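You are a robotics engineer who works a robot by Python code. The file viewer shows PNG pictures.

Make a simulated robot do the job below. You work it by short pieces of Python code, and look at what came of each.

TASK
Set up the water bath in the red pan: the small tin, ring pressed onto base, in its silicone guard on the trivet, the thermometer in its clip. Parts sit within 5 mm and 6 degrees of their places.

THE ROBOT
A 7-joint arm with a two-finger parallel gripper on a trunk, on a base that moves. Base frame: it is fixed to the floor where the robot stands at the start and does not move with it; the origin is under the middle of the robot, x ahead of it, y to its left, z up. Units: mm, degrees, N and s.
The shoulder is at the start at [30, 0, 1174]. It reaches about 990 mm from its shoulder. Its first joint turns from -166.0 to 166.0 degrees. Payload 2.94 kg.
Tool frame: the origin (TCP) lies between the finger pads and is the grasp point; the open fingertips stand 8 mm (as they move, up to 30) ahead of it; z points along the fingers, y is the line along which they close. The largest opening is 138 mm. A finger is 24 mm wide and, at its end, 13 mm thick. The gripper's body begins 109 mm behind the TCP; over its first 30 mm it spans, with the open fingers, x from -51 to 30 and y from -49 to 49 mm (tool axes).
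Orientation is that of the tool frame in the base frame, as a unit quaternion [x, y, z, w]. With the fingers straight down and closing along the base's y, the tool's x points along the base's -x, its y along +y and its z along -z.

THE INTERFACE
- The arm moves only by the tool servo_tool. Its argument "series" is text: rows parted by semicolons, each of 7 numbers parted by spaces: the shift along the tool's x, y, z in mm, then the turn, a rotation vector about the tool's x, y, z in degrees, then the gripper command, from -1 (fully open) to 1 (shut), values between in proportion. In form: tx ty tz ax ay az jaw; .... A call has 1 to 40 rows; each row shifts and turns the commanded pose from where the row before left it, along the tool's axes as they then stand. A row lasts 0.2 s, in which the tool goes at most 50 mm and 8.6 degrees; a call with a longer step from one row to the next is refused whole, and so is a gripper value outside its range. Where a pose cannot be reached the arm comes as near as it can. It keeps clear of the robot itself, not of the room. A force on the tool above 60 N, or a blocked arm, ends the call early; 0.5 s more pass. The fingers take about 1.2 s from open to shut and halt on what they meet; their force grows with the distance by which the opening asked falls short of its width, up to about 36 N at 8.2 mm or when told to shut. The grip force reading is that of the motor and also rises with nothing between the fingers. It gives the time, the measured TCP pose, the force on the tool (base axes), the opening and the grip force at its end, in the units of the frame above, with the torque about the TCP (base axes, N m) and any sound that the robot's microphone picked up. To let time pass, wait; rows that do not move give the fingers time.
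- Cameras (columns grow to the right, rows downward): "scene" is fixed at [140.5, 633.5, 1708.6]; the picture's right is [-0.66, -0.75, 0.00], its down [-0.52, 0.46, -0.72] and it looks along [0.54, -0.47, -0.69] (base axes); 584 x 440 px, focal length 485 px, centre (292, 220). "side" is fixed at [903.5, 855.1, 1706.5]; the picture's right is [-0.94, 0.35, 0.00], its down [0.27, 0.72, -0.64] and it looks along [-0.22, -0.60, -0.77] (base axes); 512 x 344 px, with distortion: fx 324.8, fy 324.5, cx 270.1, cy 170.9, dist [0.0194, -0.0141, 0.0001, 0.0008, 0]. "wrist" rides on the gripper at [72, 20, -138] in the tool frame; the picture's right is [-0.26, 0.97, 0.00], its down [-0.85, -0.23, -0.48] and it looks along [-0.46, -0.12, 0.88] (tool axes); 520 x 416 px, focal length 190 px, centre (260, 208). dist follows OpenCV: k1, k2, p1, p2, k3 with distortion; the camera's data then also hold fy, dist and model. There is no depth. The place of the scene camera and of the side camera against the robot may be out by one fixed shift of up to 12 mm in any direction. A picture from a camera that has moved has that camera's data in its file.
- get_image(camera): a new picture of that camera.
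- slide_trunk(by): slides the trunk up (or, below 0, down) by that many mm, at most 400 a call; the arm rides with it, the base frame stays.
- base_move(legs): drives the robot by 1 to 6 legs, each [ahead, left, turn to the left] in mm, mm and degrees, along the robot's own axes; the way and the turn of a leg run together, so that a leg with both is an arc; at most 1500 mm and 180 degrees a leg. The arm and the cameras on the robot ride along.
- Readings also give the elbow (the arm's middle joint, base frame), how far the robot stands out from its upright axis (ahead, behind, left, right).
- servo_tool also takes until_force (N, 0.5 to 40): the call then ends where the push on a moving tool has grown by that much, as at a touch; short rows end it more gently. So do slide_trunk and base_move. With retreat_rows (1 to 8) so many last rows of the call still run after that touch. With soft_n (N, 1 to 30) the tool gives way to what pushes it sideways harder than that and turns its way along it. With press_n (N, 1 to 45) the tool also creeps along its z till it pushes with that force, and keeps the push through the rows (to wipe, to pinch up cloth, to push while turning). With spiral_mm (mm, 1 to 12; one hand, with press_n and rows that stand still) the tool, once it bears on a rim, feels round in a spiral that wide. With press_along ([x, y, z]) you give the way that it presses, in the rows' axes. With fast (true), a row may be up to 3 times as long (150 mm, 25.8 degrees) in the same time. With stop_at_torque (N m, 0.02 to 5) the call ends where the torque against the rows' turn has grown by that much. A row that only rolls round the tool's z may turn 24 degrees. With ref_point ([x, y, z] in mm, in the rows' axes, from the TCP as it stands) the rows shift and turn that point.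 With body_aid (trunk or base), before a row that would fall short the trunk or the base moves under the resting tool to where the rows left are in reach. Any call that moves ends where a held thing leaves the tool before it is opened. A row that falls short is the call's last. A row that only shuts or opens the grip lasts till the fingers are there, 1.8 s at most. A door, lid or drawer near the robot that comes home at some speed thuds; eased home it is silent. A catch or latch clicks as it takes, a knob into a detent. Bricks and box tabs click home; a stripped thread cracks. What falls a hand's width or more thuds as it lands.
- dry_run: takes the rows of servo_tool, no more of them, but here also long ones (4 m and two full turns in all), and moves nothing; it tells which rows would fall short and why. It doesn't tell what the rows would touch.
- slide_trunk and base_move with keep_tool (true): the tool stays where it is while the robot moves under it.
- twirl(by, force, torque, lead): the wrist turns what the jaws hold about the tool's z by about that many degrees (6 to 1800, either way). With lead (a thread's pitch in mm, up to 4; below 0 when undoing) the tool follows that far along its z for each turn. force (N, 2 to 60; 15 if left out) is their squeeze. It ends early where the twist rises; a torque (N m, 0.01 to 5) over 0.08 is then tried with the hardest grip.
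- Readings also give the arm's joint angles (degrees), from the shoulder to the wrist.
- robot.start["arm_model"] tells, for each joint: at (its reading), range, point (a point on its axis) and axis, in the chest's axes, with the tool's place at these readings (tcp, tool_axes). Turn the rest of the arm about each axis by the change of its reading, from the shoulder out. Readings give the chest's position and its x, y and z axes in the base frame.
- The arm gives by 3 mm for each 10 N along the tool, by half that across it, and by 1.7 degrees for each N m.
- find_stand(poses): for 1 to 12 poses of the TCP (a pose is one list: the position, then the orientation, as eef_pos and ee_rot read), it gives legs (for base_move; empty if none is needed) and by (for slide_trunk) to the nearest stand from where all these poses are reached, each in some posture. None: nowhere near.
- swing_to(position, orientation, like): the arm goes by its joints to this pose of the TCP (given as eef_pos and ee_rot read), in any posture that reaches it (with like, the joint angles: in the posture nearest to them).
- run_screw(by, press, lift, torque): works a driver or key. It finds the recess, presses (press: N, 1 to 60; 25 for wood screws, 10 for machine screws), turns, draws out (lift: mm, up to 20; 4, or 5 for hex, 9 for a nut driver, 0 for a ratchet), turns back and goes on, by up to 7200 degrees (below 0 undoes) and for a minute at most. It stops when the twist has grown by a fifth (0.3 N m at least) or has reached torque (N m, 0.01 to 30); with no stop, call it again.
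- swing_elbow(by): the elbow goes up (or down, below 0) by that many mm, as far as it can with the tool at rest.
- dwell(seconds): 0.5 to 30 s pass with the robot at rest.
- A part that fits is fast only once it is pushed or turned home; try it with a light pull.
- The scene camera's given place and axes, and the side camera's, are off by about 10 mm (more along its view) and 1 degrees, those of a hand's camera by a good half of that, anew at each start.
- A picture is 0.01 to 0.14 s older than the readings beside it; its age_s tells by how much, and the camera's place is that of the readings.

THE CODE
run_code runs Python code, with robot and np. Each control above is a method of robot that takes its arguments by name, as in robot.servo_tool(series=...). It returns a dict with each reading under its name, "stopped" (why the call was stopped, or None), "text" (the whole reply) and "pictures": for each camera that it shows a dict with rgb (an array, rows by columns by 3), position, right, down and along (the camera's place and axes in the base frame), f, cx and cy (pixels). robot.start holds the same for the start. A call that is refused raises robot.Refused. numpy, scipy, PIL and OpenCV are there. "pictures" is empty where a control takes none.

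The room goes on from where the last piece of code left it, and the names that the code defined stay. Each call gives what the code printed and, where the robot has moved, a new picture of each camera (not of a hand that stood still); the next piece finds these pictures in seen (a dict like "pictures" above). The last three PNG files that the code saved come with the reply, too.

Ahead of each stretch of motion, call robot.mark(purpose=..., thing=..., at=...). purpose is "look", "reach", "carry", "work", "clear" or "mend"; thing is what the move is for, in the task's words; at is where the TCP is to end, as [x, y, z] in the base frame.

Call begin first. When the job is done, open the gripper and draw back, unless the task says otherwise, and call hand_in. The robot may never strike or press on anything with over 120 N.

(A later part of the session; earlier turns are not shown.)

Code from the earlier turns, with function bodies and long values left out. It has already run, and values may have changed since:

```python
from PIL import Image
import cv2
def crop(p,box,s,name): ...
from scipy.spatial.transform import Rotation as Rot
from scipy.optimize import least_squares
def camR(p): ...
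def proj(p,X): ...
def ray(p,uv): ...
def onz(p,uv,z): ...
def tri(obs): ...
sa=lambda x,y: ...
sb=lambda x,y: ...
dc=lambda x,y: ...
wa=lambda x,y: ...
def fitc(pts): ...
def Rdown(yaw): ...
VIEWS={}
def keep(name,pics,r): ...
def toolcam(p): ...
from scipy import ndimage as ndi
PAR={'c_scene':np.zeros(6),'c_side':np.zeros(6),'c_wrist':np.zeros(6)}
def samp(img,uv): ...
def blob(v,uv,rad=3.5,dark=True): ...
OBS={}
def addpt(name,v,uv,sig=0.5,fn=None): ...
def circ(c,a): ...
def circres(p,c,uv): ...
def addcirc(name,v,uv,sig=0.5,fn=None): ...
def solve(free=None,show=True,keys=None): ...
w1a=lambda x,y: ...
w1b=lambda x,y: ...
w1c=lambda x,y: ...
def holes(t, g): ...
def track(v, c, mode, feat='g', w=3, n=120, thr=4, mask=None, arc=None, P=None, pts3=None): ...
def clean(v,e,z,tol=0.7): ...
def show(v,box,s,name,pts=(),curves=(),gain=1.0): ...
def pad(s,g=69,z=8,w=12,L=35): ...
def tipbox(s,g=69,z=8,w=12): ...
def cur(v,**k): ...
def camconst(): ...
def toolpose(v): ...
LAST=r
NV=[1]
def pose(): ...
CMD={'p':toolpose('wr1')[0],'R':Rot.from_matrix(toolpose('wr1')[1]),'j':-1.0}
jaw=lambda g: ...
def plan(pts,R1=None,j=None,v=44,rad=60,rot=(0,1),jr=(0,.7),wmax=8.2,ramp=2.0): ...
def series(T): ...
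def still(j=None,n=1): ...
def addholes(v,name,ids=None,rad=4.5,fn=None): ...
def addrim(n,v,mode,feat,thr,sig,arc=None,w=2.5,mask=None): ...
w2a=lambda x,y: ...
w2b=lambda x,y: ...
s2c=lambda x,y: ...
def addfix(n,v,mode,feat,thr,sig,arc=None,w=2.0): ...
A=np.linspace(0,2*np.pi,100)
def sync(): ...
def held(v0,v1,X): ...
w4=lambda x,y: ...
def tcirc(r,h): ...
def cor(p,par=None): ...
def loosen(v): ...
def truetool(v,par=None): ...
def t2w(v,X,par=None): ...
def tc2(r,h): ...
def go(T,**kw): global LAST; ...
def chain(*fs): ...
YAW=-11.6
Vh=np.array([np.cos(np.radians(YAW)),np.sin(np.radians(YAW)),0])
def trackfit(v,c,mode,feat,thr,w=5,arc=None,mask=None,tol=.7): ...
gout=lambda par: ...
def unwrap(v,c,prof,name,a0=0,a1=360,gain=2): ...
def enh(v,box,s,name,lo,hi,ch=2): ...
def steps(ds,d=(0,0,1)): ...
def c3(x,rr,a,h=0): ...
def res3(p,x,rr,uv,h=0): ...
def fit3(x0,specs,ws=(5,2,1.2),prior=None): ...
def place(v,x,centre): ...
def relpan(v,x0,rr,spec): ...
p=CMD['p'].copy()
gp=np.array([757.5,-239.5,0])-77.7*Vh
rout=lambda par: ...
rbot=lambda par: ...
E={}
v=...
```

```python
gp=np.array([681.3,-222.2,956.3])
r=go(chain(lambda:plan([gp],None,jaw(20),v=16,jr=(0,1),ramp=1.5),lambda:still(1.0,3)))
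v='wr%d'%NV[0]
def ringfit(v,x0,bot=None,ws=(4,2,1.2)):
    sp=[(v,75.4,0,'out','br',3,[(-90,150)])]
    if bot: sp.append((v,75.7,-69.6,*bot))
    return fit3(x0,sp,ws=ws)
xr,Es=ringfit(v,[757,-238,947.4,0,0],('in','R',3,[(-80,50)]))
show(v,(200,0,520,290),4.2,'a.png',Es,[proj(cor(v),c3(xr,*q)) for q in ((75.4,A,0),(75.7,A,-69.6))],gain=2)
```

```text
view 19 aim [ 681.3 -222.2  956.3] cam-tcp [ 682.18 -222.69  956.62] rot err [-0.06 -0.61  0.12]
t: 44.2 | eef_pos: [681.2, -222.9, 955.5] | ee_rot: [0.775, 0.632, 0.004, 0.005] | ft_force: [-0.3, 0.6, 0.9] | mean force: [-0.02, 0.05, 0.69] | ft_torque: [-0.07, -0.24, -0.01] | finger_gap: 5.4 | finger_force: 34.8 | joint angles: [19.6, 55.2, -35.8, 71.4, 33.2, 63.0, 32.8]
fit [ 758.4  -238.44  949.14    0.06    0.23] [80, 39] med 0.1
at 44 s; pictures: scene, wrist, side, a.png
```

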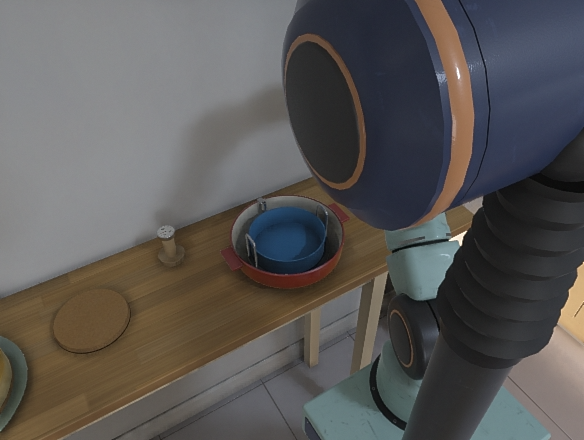

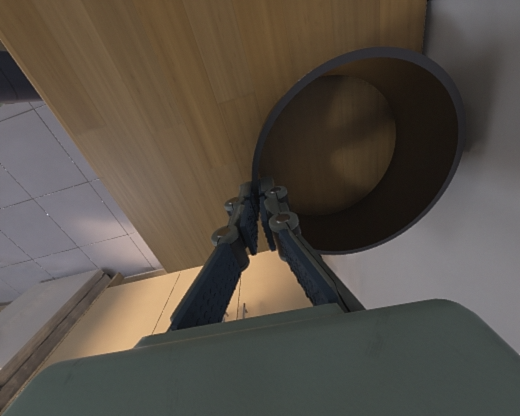

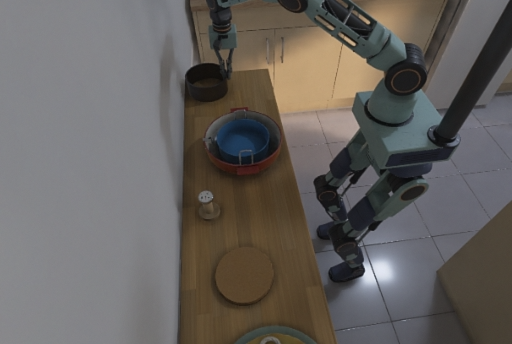

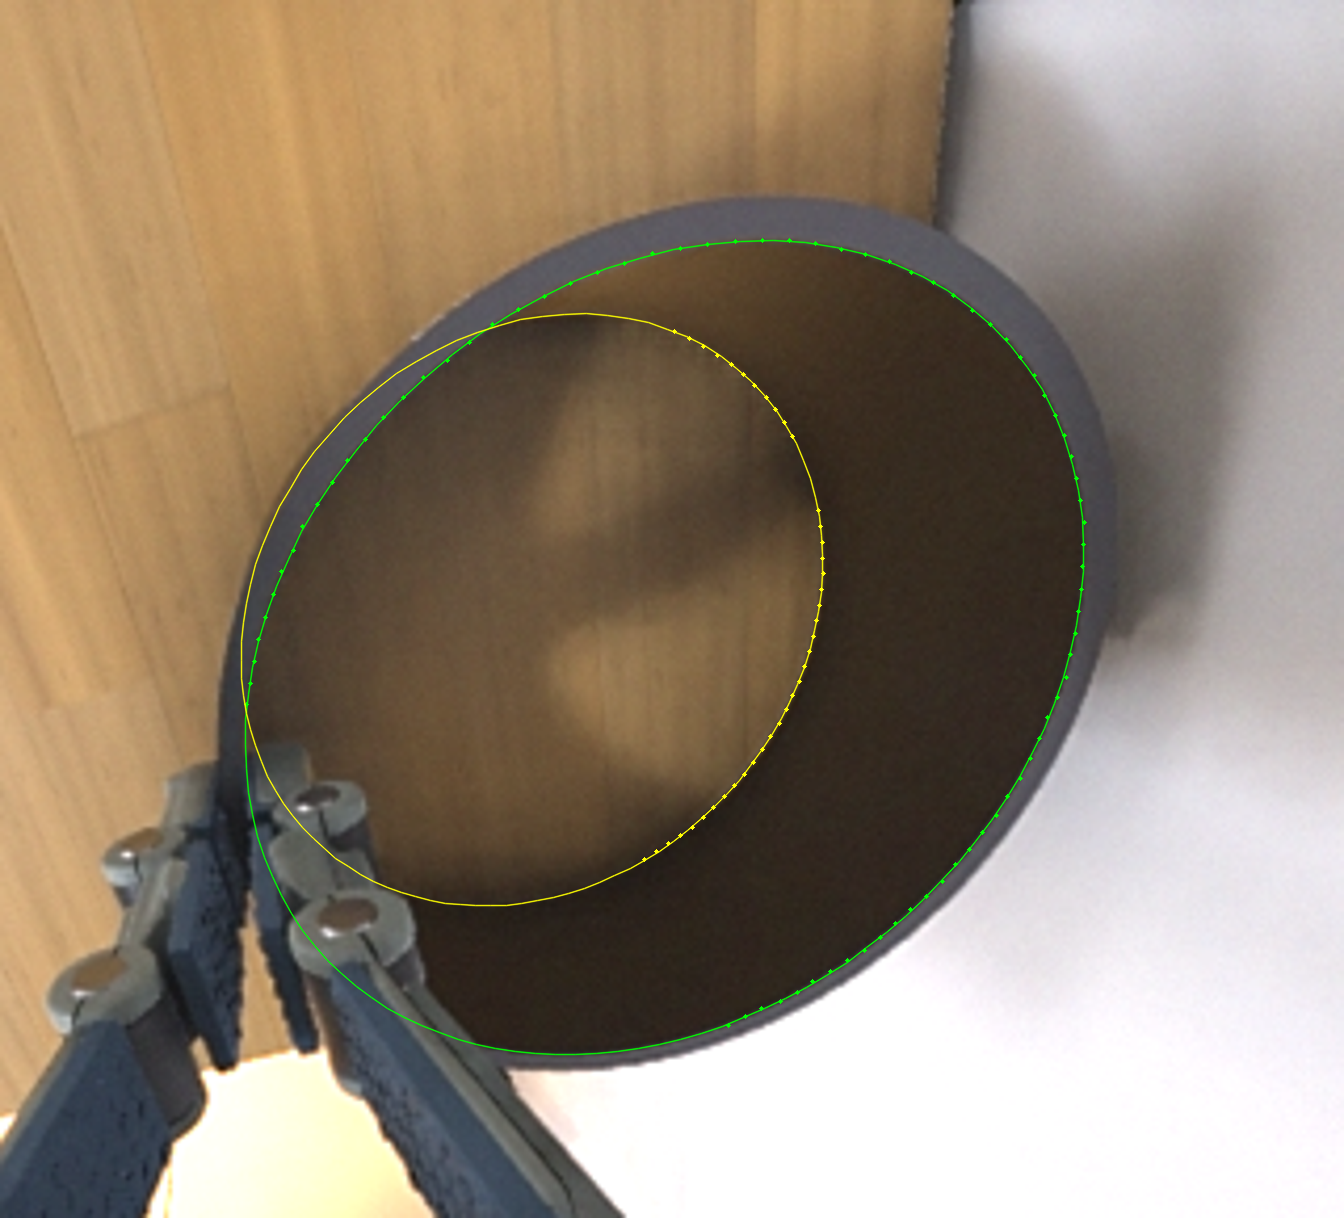

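```python
robot.mark(purpose='carry',thing='ring of the small tin',at=[775,554,957])
r=go(steps([2,3,4,6,9,13,17,20,20,15,9,4]))
v='wr%d'%NV[0]
x0=xr.copy(); x0[:3]=held('wr19',v,xr[:3])
show(v,(200,0,520,290),4.2,'a.png',[],[proj(cor(v),c3(x0,*q)) for q in ((75.4,A,0),(75.7,A,-69.6))],gain=2)
```

```text
view 20 aim [ 681.3 -222.2 1078.3] cam-tcp [ 680.31 -223.67 1079.64] rot err [-0.06 -0.06  0.09]
t: 47.0 | eef_pos: [679.3, -224.5, 1078.5] | ee_rot: [0.775, 0.632, 0.0, 0.001] | ft_force: [-0.5, 0.2, -1.5] | ft_torque: [0.05, 0.08, -0.02] | finger_gap: 5.4 | finger_force: 34.9 | joint angles: [19.8, 47.9, -38.5, 63.2, 28.2, 77.4, 36.5]
at 47 s; pictures: scene, wrist, side, a.png
```

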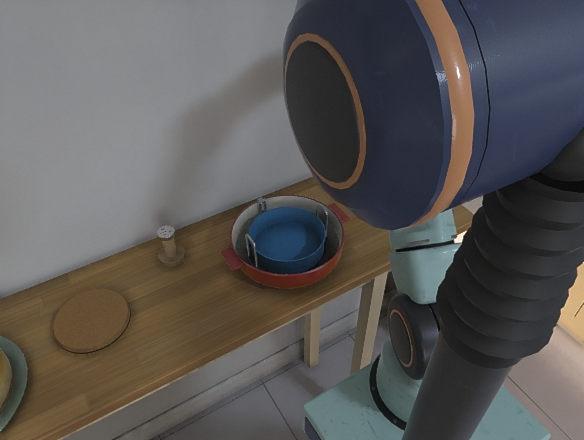

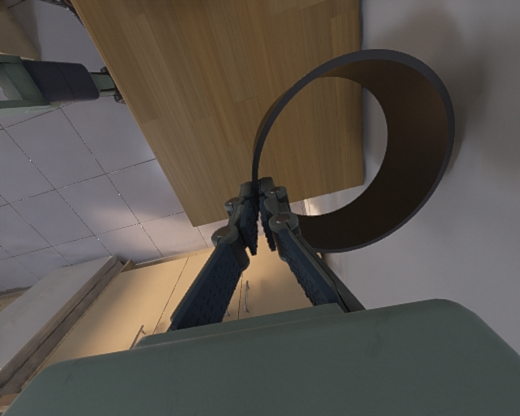

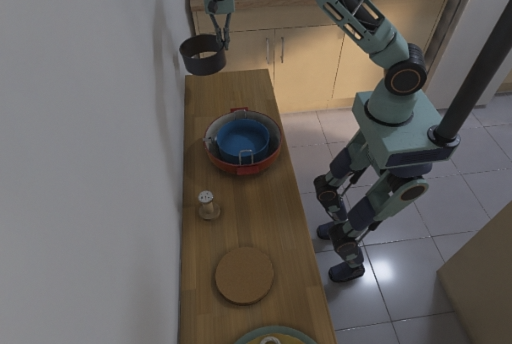

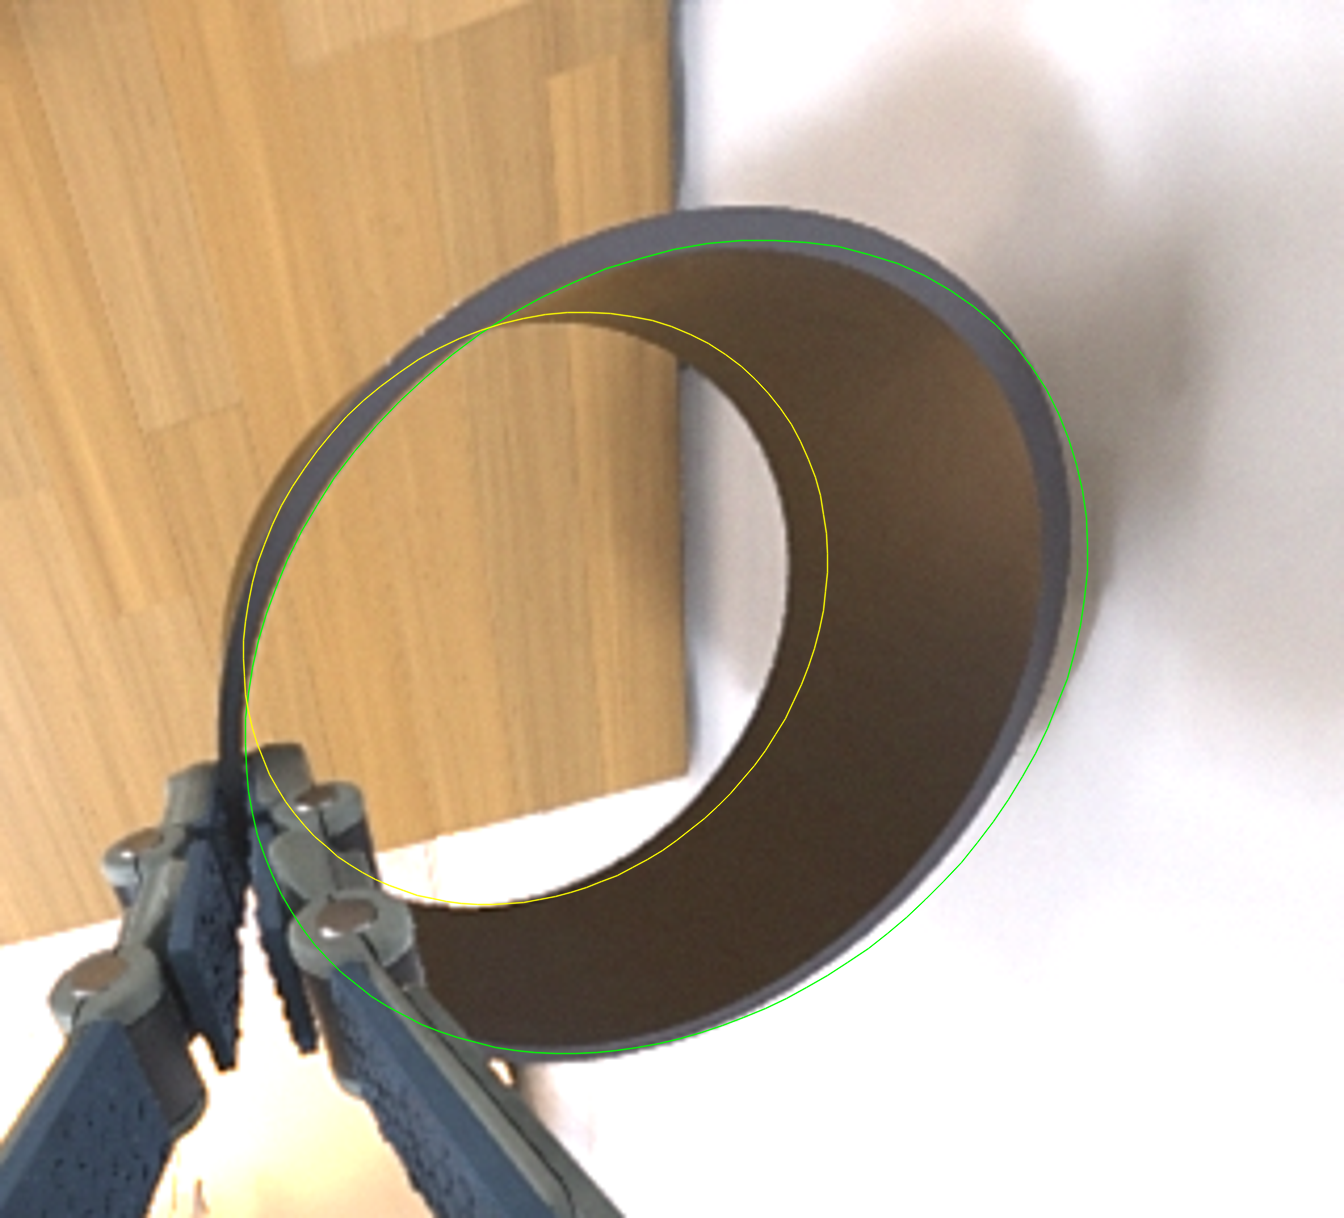

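```python
x0[2]-=6; x0[3]+=.9; x0[4]+=4
xr,Es=ringfit(v,x0,('in','R',5,[(-80,80)]),ws=(5,3,2,1.2))
show(v,(200,0,520,290),4.2,'a.png',Es,[proj(cor(v),c3(xr,*q)) for q in ((75.4,A,0),(75.7,A,-69.6))],gain=2)
def inhand(v,x):
    t,R=toolpose(v); n=Rot.from_rotvec(np.radians([x[3],x[4],0])).apply([0,0,-1]); return R.T@(x[:3]-t),np.degrees((R.T@n)[:2])
print(inhand(v,xr))
tp,Rp=place(v,xr,[*PAR['base'][:2],947.5+26]); print(tp)
T=plan([tp+[-12,-60,1085-tp[2]],tp+[0,0,45],tp],Rp,v=40,ramp=3,rad=50)
print(len(T),robot.dry_run(series=series(T))['text'])
for q in T[-10:]: print(q[0])
```

```text
fit [ 756.13 -239.35 1067.56    0.66    3.65] [80, 52] med 0.1
(array([-0.22, 77.41, 12.17]), array([-0.03, -3.78]))
[773.85 553.97 980.55]
25 every row is in reach
[ 743.41  330.07 1083.47]
[ 747.7   368.16 1083.82]
[ 751.98  406.25 1084.18]
[ 756.27  444.34 1084.53]
[ 760.94  481.94 1079.74]
[ 766.25  515.57 1062.67]
[ 771.35  541.5  1035.05]
[ 773.77  553.59 1007.91]
[773.85 553.97 988.76]
[773.85 553.97 980.55]
at 47 s; pictures: scene, wrist, side, a.png
```

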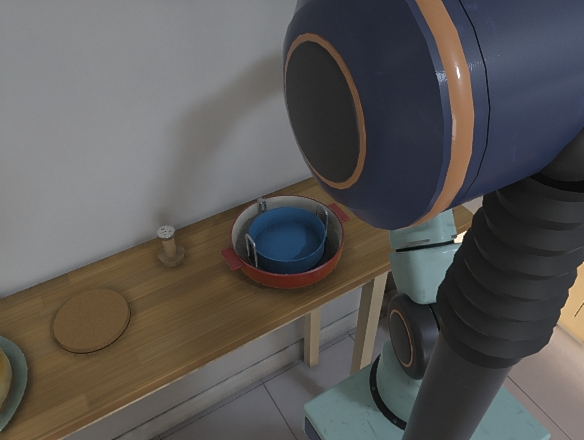

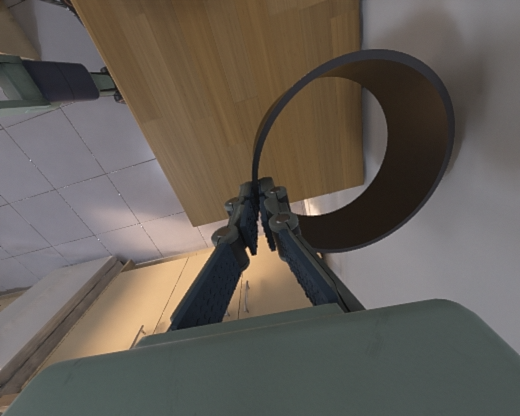

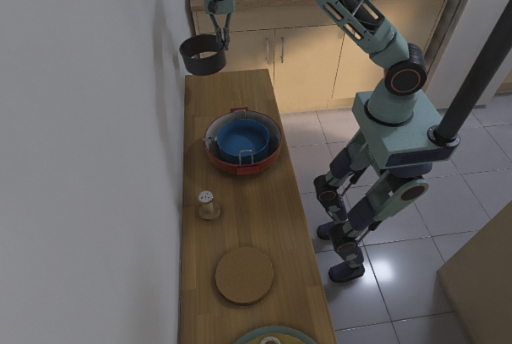

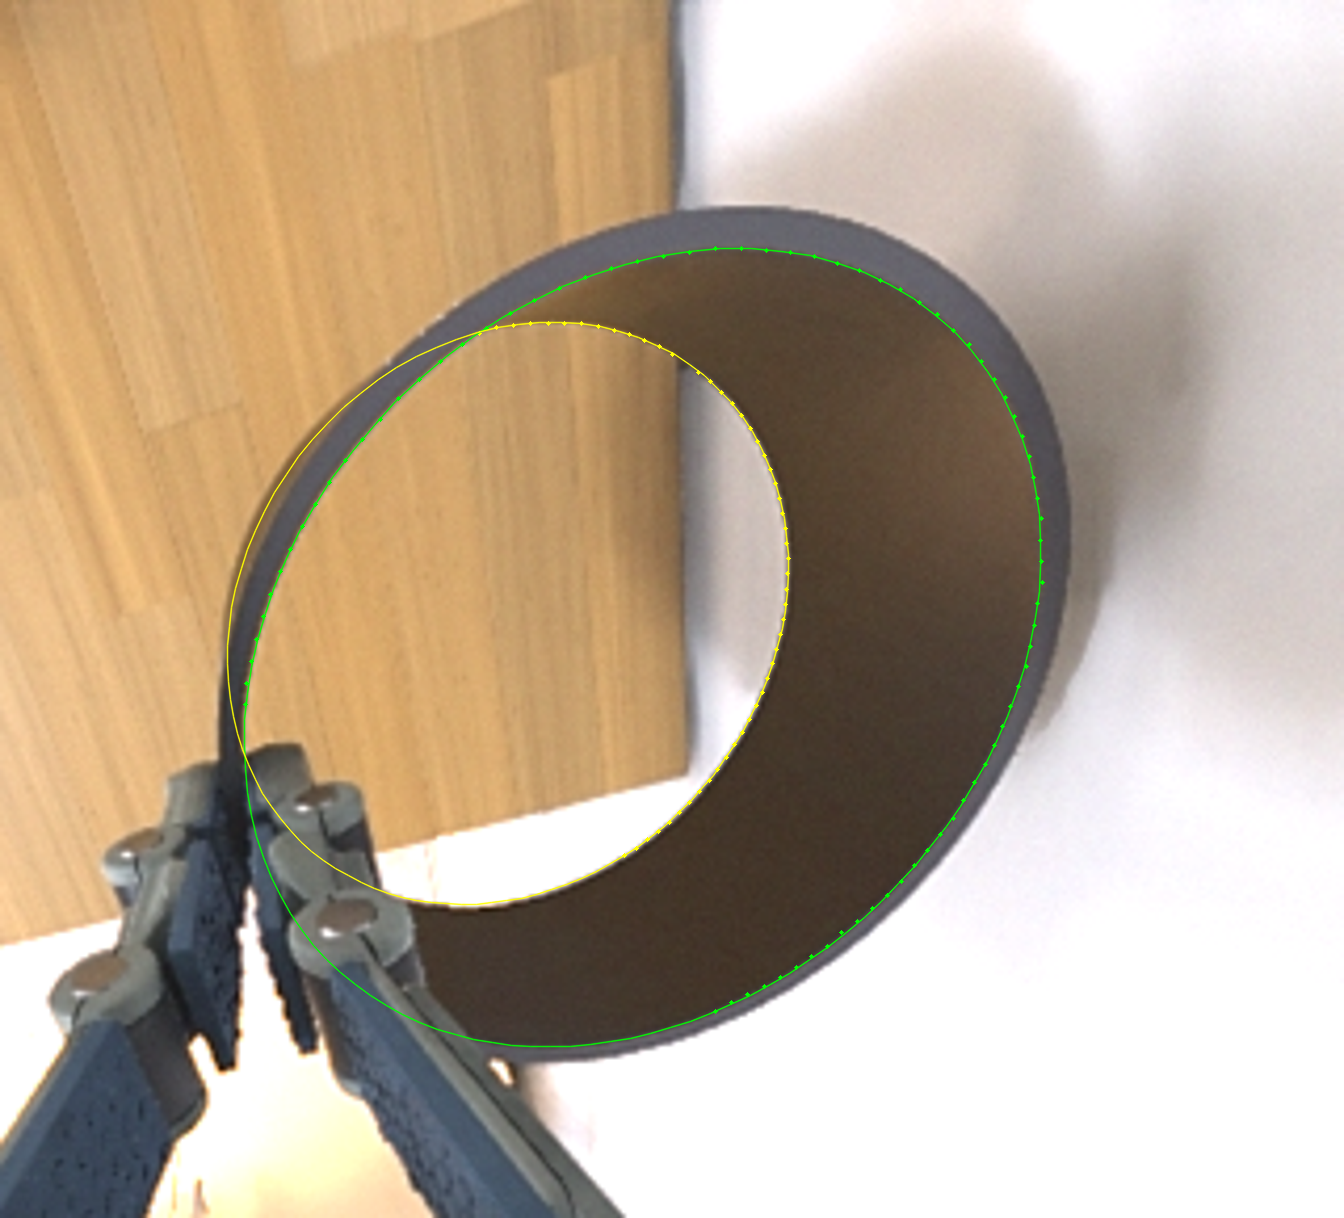

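```python
r=go(T); v='wr%d'%NV[0]
x0=np.r_[held('wr20',v,xr[:3]),0,0]
xr,Es=ringfit(v,x0,('in','R',3,[(-80,80)]),ws=(4,2,1.2)); print(inhand(v,xr),PAR['base'],PAR['crust'])
def shw(v,box,s,n,gain=2): show(v,box,s,n,[],[proj(cor(v),q) for q in (c3(xr,75.4,A,0),c3(xr,75.7,A,-69.6),circ(PAR['base'],A),circ(PAR['crust'],A))],gain=gain)
shw(v,(200,0,520,290),4.2,'a.png'); shw('sc%d'%NV[0],(20,230,160,370),7,'b.png',1.7); shw('si%d'%NV[0],(195,215,305,320),9,'c.png',1.7)
```

```text
view 21 aim [773.85 553.97 980.55] cam-tcp [778.27 553.23 980.29] rot err [ 0.2   0.36 -0.07]
t: 52.3 | eef_pos: [776.4, 552.5, 978.9] | ee_rot: [0.775, 0.632, 0.02, 0.024] | ft_force: [0.0, -0.4, -1.9] | ft_torque: [0.02, 0.11, 0.01] | finger_gap: 5.4 | finger_force: 35.0 | joint angles: [-62.6, 44.5, -29.6, 84.1, 22.3, 54.7, 119.2]
fit [854.68 537.28 971.33   0.49   1.38] [80, 38] med 0.1
(array([-0.3 , 77.39, 13.55]), array([ 0.05, -4.83])) [850.28 538.18 879.11  75.14] [850.27 538.17 887.    73.45]
at 52 s; pictures: scene, wrist, side, a.png, b.png, c.png
```

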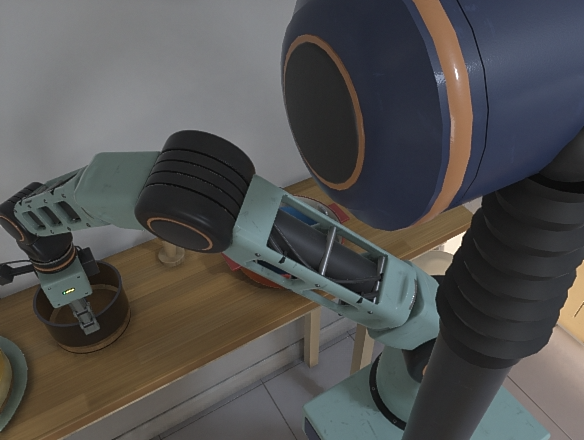

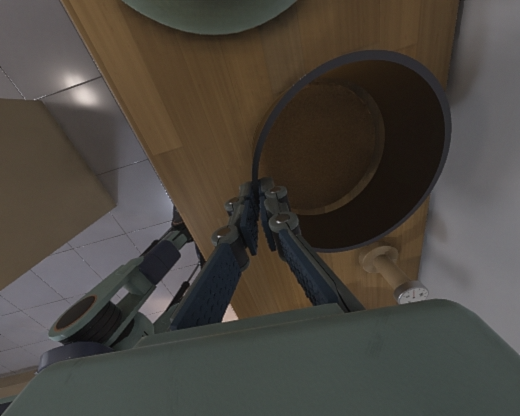

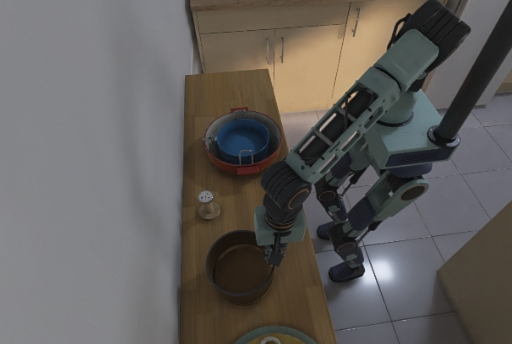

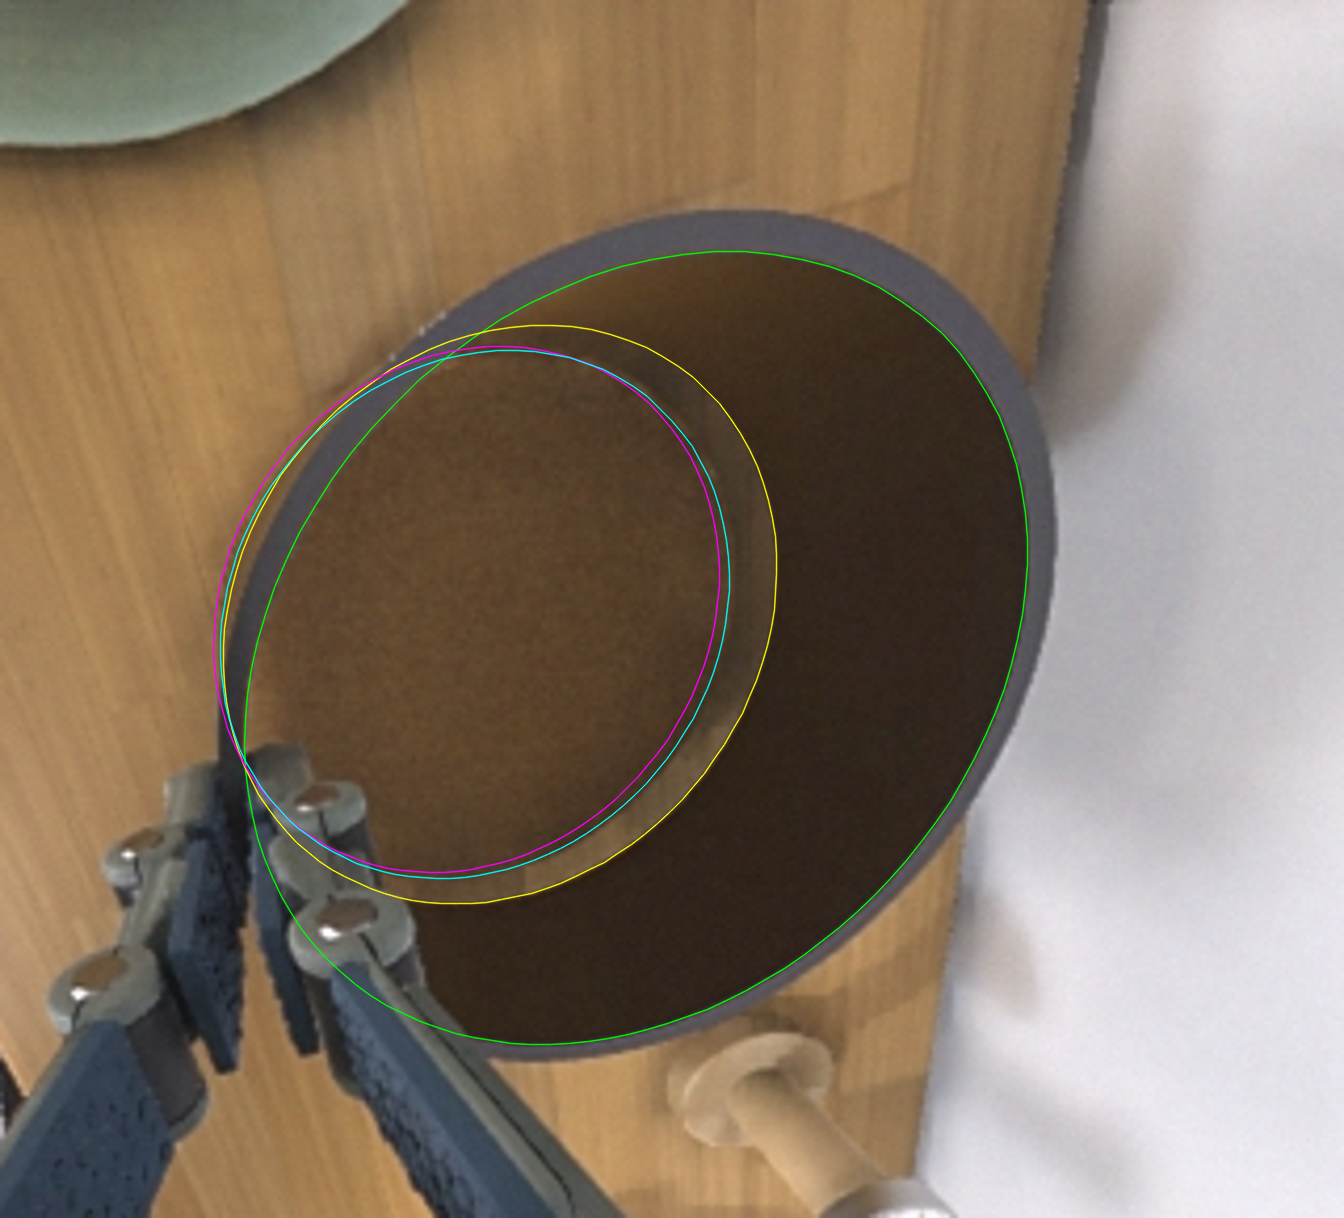

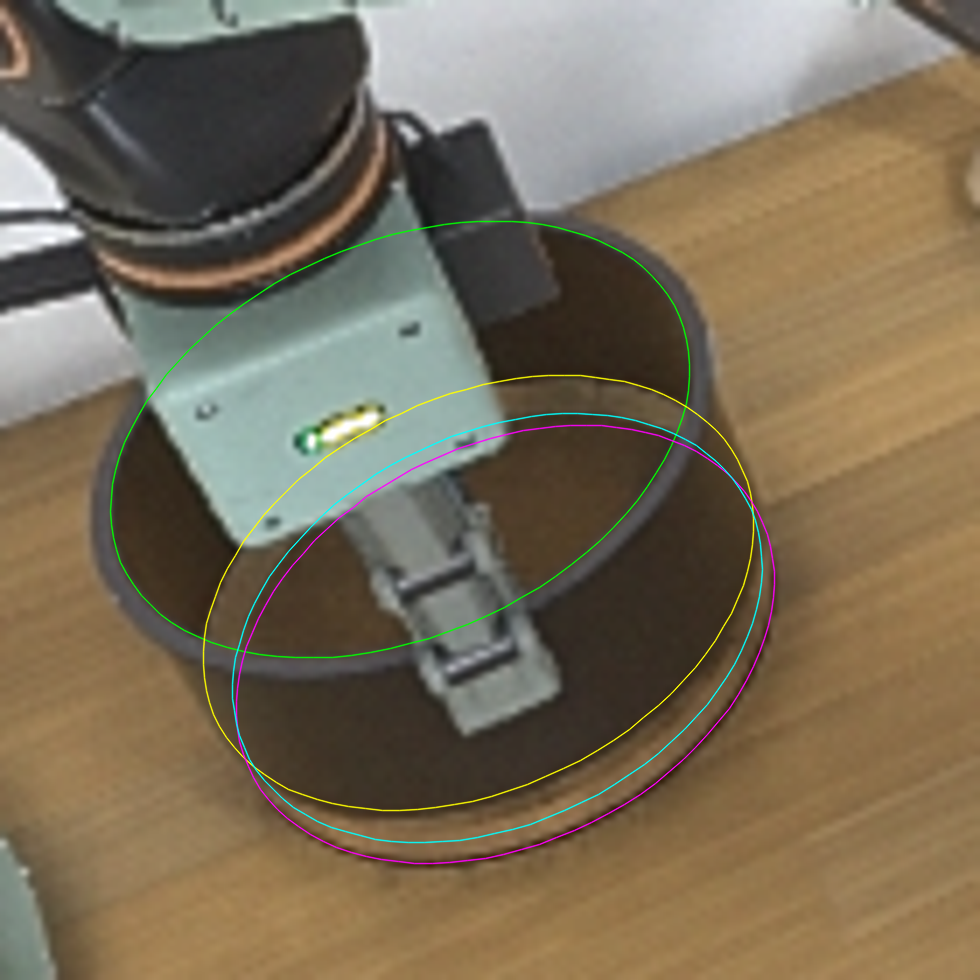

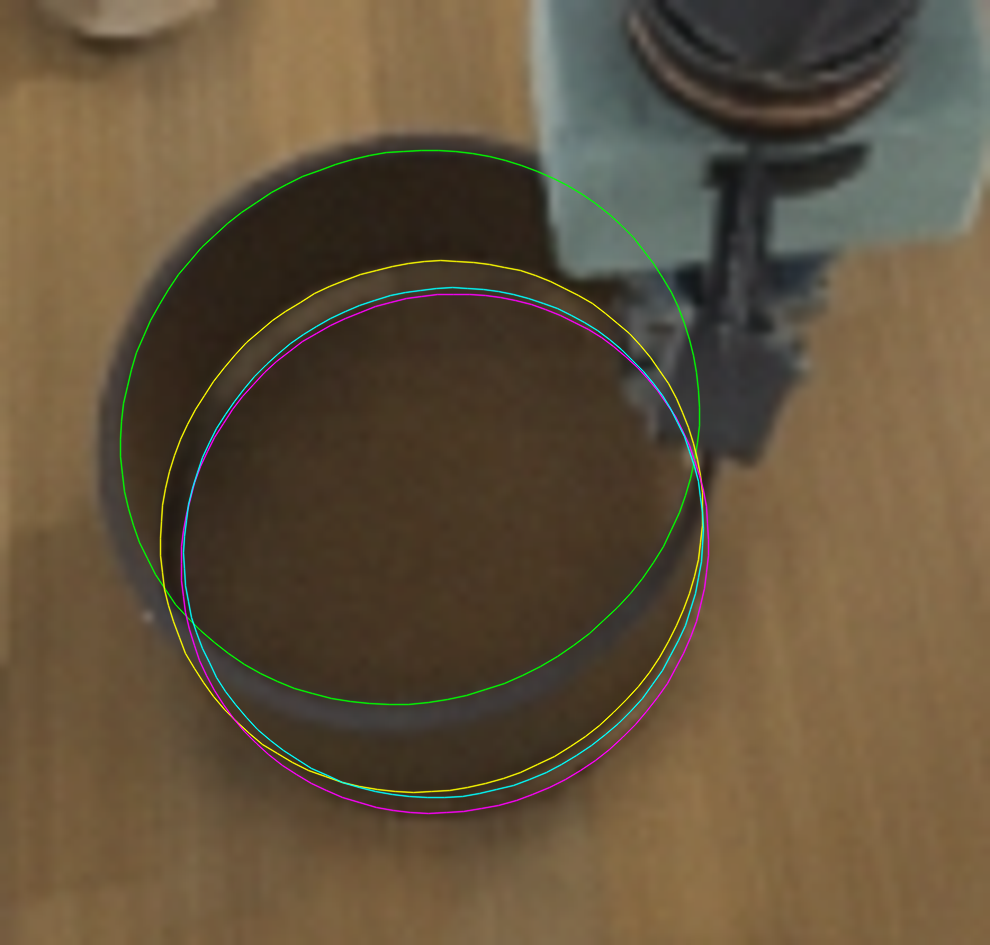

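```python
def fresh():
    global LAST
    NV[0]+=1; keep(str(NV[0]),seen,LAST); tp,R=toolpose('wr%d'%NV[0])
    print('view',NV[0],'cmd',CMD['p'],'cam-tcp',tp,'rot err',np.degrees((Rot.from_matrix(R)*CMD['R'].inv()).as_rotvec())); return 'wr%d'%NV[0]
v=fresh()
xr,Es=ringfit(v,np.r_[held('wr21',v,xr[:3]),xr[3:]],('in','R',3,[(-80,80)]),ws=(2,1.2)); print(inhand(v,xr),'bottom centre',c3(xr,0,np.zeros(1),-71)[0])
def enh2(v,box,s,name,lo,hi,curves=(),ch=0):
    g=VIEWS[v]['rgb'][...,ch].astype(float); g=np.clip((ndi.gaussian_filter(g,.6)-lo)/(hi-lo),0,1)*255
    im=Image.fromarray(g.astype(np.uint8)).convert('RGB').crop(box); im=np.array(im.resize((int(im.width*s),int(im.height*s)),Image.BICUBIC))
    for i,e in enumerate(curves):
        for q in e[::2]: cv2.circle(im,(int((q[0]-box[0])*s),int((q[1]-box[1])*s)),1,[(0,255,0),(255,255,0),(255,0,255)][i%3],-1)
    Image.fromarray(im).save(name)
bc=lambda v:[proj(cor(v),circ(PAR[k],A)) for k in('base','crust')]
enh2(v,(240,65,400,225),7,'a.png',15,70,bc(v))
enh2('wr4',(265,135,370,235),10,'b.png',50,125,bc('wr4'))
enh2('wr5',(420,60,520,190),9,'c.png',30,110,bc('wr5'))
```

```text
view 22 cmd [773.85 553.97 980.55] cam-tcp [778.27 553.23 980.29] rot err [ 0.2   0.36 -0.07]
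fit [854.68 537.28 971.32   0.5    1.37] [80, 38] med 0.1
(array([-0.3 , 77.39, 13.56]), array([ 0.07, -4.82])) bottom centre [852.99 537.91 900.34]
at 52 s; pictures: a.png, b.png, c.png
```

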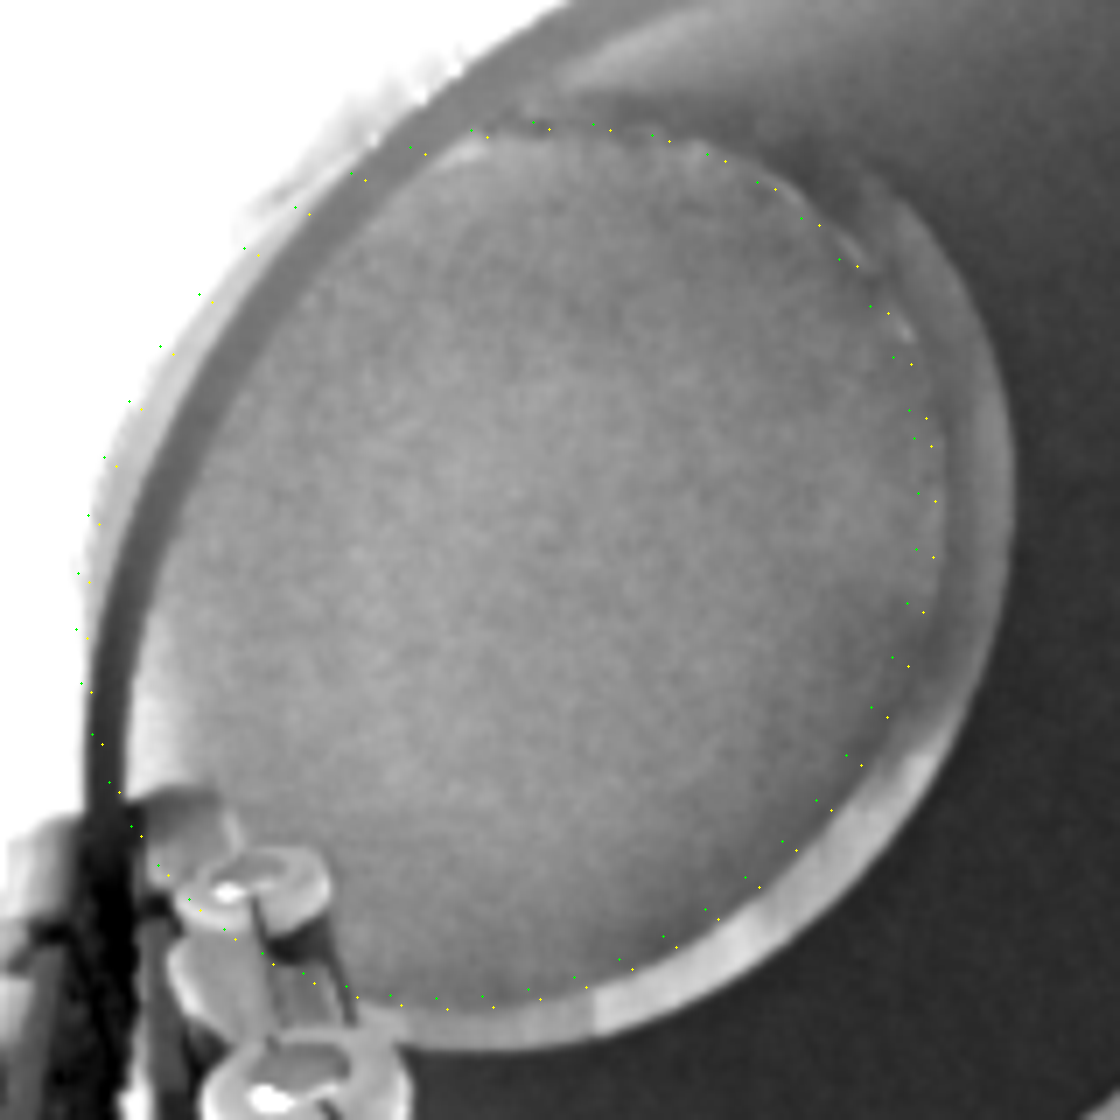

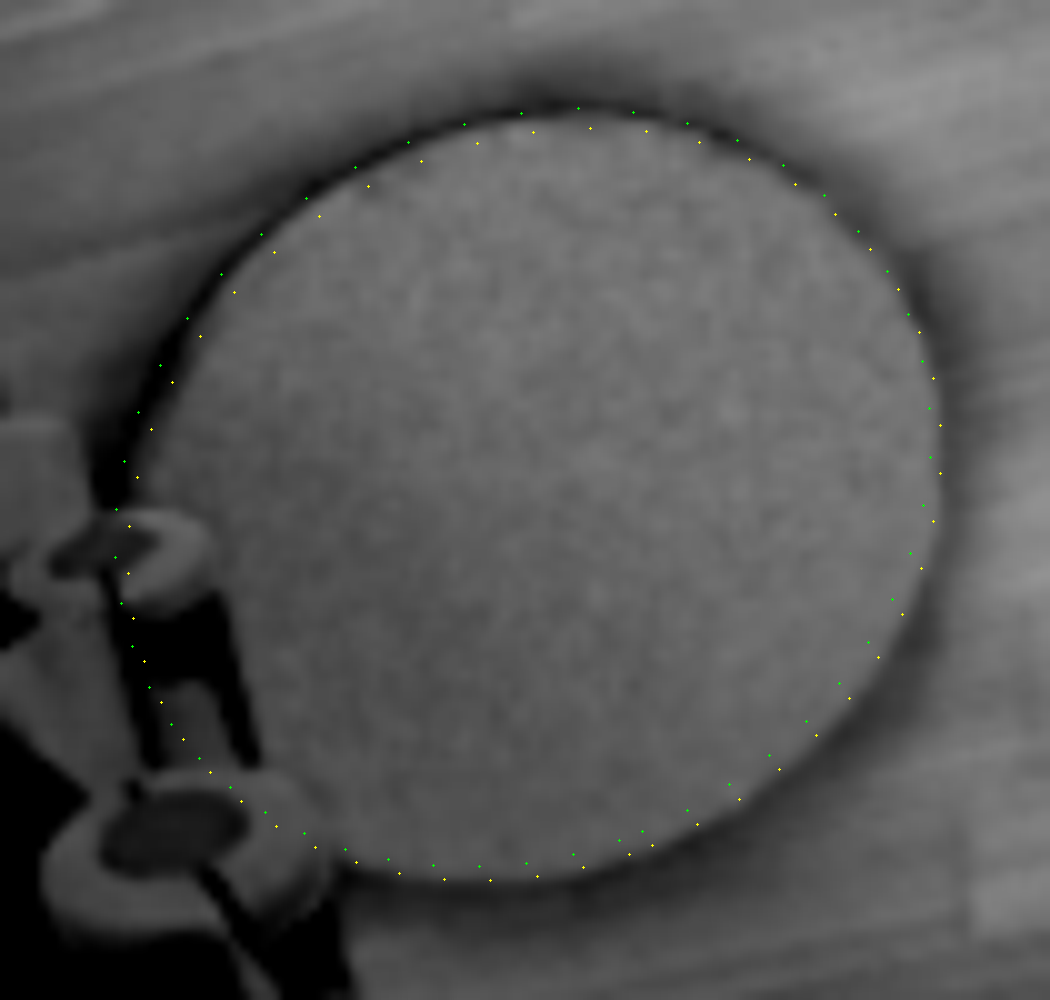

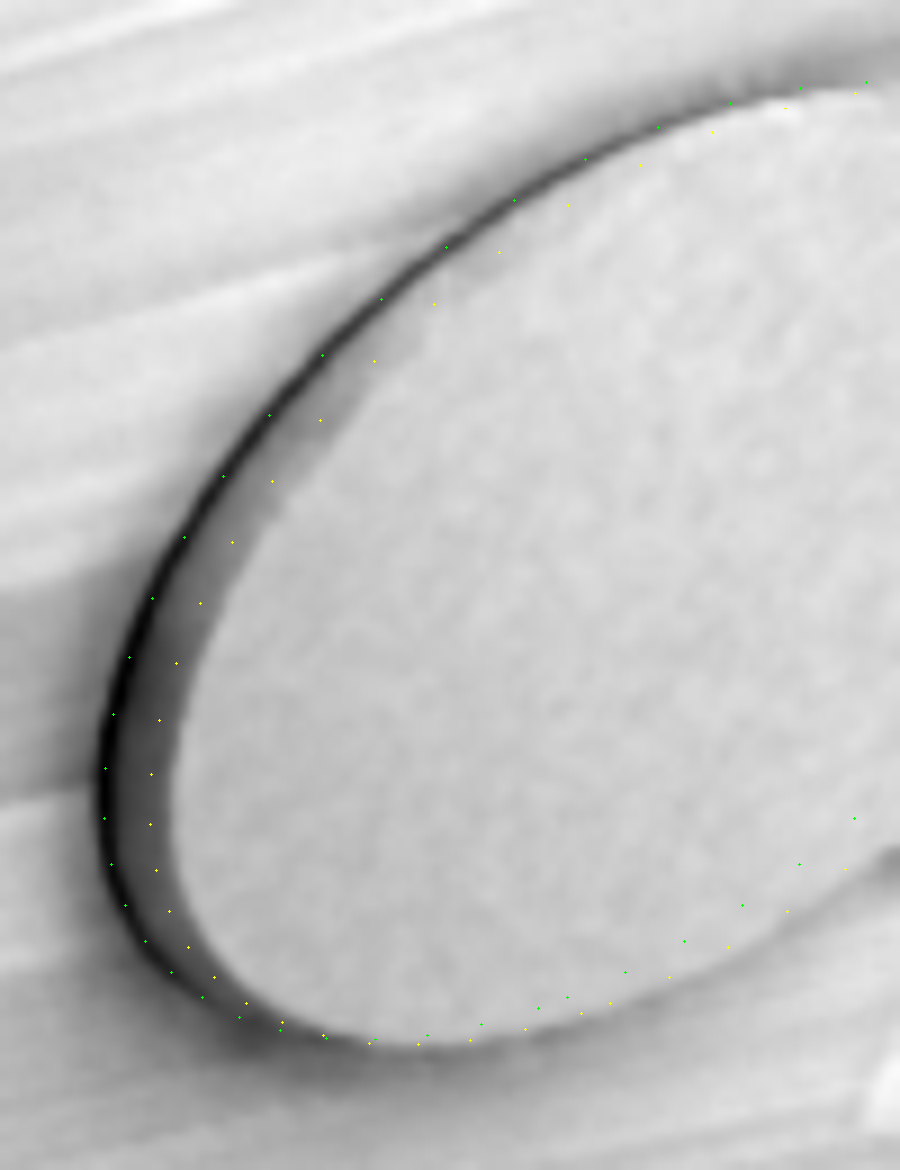

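```python
PAR['crust']=np.array([850.3,538.2,889.5,73.])
addfix('crust','wr5','in','R',4,.5,arc=[(240,360)],w=2); addfix('crust','wr4','in','R',3,.5,arc=[(-20,140)],w=2)
solve(free=['base','crust'],keys=[k for k in OBS if k[0] in('base','crust','conc')])
def crustfit(v,arcs_in=[(-15,80)],arcs_out=[(-105,-45)]):
    c=PAR['crust']+[.8,0,0,0]
    e=np.r_[track(v,c,'in','R',w=2,thr=1.5,arc=arcs_in),track(v,c,'out','R',w=2,thr=2,arc=arcs_out)]
    s=least_squares(lambda y:circres(cor(v),[y[0],y[1],c[2],y[2]],e),[c[0],c[1],c[3]],loss='cauchy',f_scale=.4)
    s2=least_squares(lambda y:circres(cor(v),[y[0],y[1],c[2],c[3]],e),[c[0],c[1]],loss='cauchy',f_scale=.4); print('crust',len(e),s.x,s2.x); return s2.x
cc=crustfit(v)
```

```text
crust wr5 40 [850.81 538.26 889.5   71.94]
crust wr4 53 [849.65 537.58 889.5   73.26]
base [850.03 538.28 878.84  74.87] +- [0.2  0.17 0.47 0.28]
crust [849.96 538.32 889.47  72.4 ] +- [0.2  0.16 0.31 0.12]
{'base/wr2': 0.3, 'base/wr1': 0.2, 'base/sc0': 0.2, 'base/si0': 0.3, 'crust/wr2': 0.9, 'crust/si0': 0.2, 'crust/sc0': 0.2, 'conc/b': 0.5, 'base/wr3': 0.1, 'base/wr4': 0.2, 'base/wr5': 0.2, 'crust/wr5': 0.4, 'crust/wr4': 0.3}
crust 49 [851.37 538.3   73.04] [852.14 537.94]
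at 52 s; pictures: none, as the robot has not moved
```

```python
def adjust(v,x,h,d,frac=1.0):
    t,R=toolpose(v); lev=Rot.from_rotvec(-frac*np.radians([x[3],x[4],0])); o=c3(x,0,np.zeros(1),h)[0]-t
    return CMD['p']+o-lev.apply(o)+np.array(d,float), lev*CMD['R']
p,Rn=adjust(v,xr,-71,[-0.3,0,-7.5],.9)
r=go(plan([p],Rn,v=3,ramp=.5)); v0=v; v='wr%d'%NV[0]
xr,Es=ringfit(v,np.r_[held(v0,v,xr[:3]),0,0],('in','R',3,[(-80,80)]),ws=(3,2,1.2)); print(inhand(v,xr),'bottom centre',c3(xr,0,np.zeros(1),-71)[0])
cc=crustfit(v)
enh2(v,(240,65,400,225),7,'a.png',10,60,[proj(cor(v),q) for q in (c3(xr,75.7,A,-69.6),circ([*cc,*PAR['crust'][2:]],A))])
shw('sc%d'%NV[0],(20,230,160,370),7,'b.png',1.7)
```

```text
view 23 aim [771.85 554.59 971.3 ] cam-tcp [775.98 554.75 970.6 ] rot err [ 0.21  0.09 -0.08]
t: 53.6 | eef_pos: [774.4, 553.4, 972.2] | ee_rot: [0.774, 0.632, 0.027, 0.035] | ft_force: [0.7, 1.5, -1.5] | ft_torque: [0.05, 0.13, 0.02] | finger_gap: 5.4 | finger_force: 34.9 | joint angles: [-63.9, 44.6, -30.0, 85.9, 21.9, 52.0, 119.8]
fit [852.82 538.68 963.47   0.07  -0.01] [80, 36] med 0.1
(array([-0.3 , 77.59, 13.87]), array([ 0.06, -4.94])) bottom centre [852.83 538.76 892.47]
crust 49 [851.21 538.74  71.54] [850.64 539.52]
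at 54 s; pictures: scene, wrist, side, a.png, b.png
```

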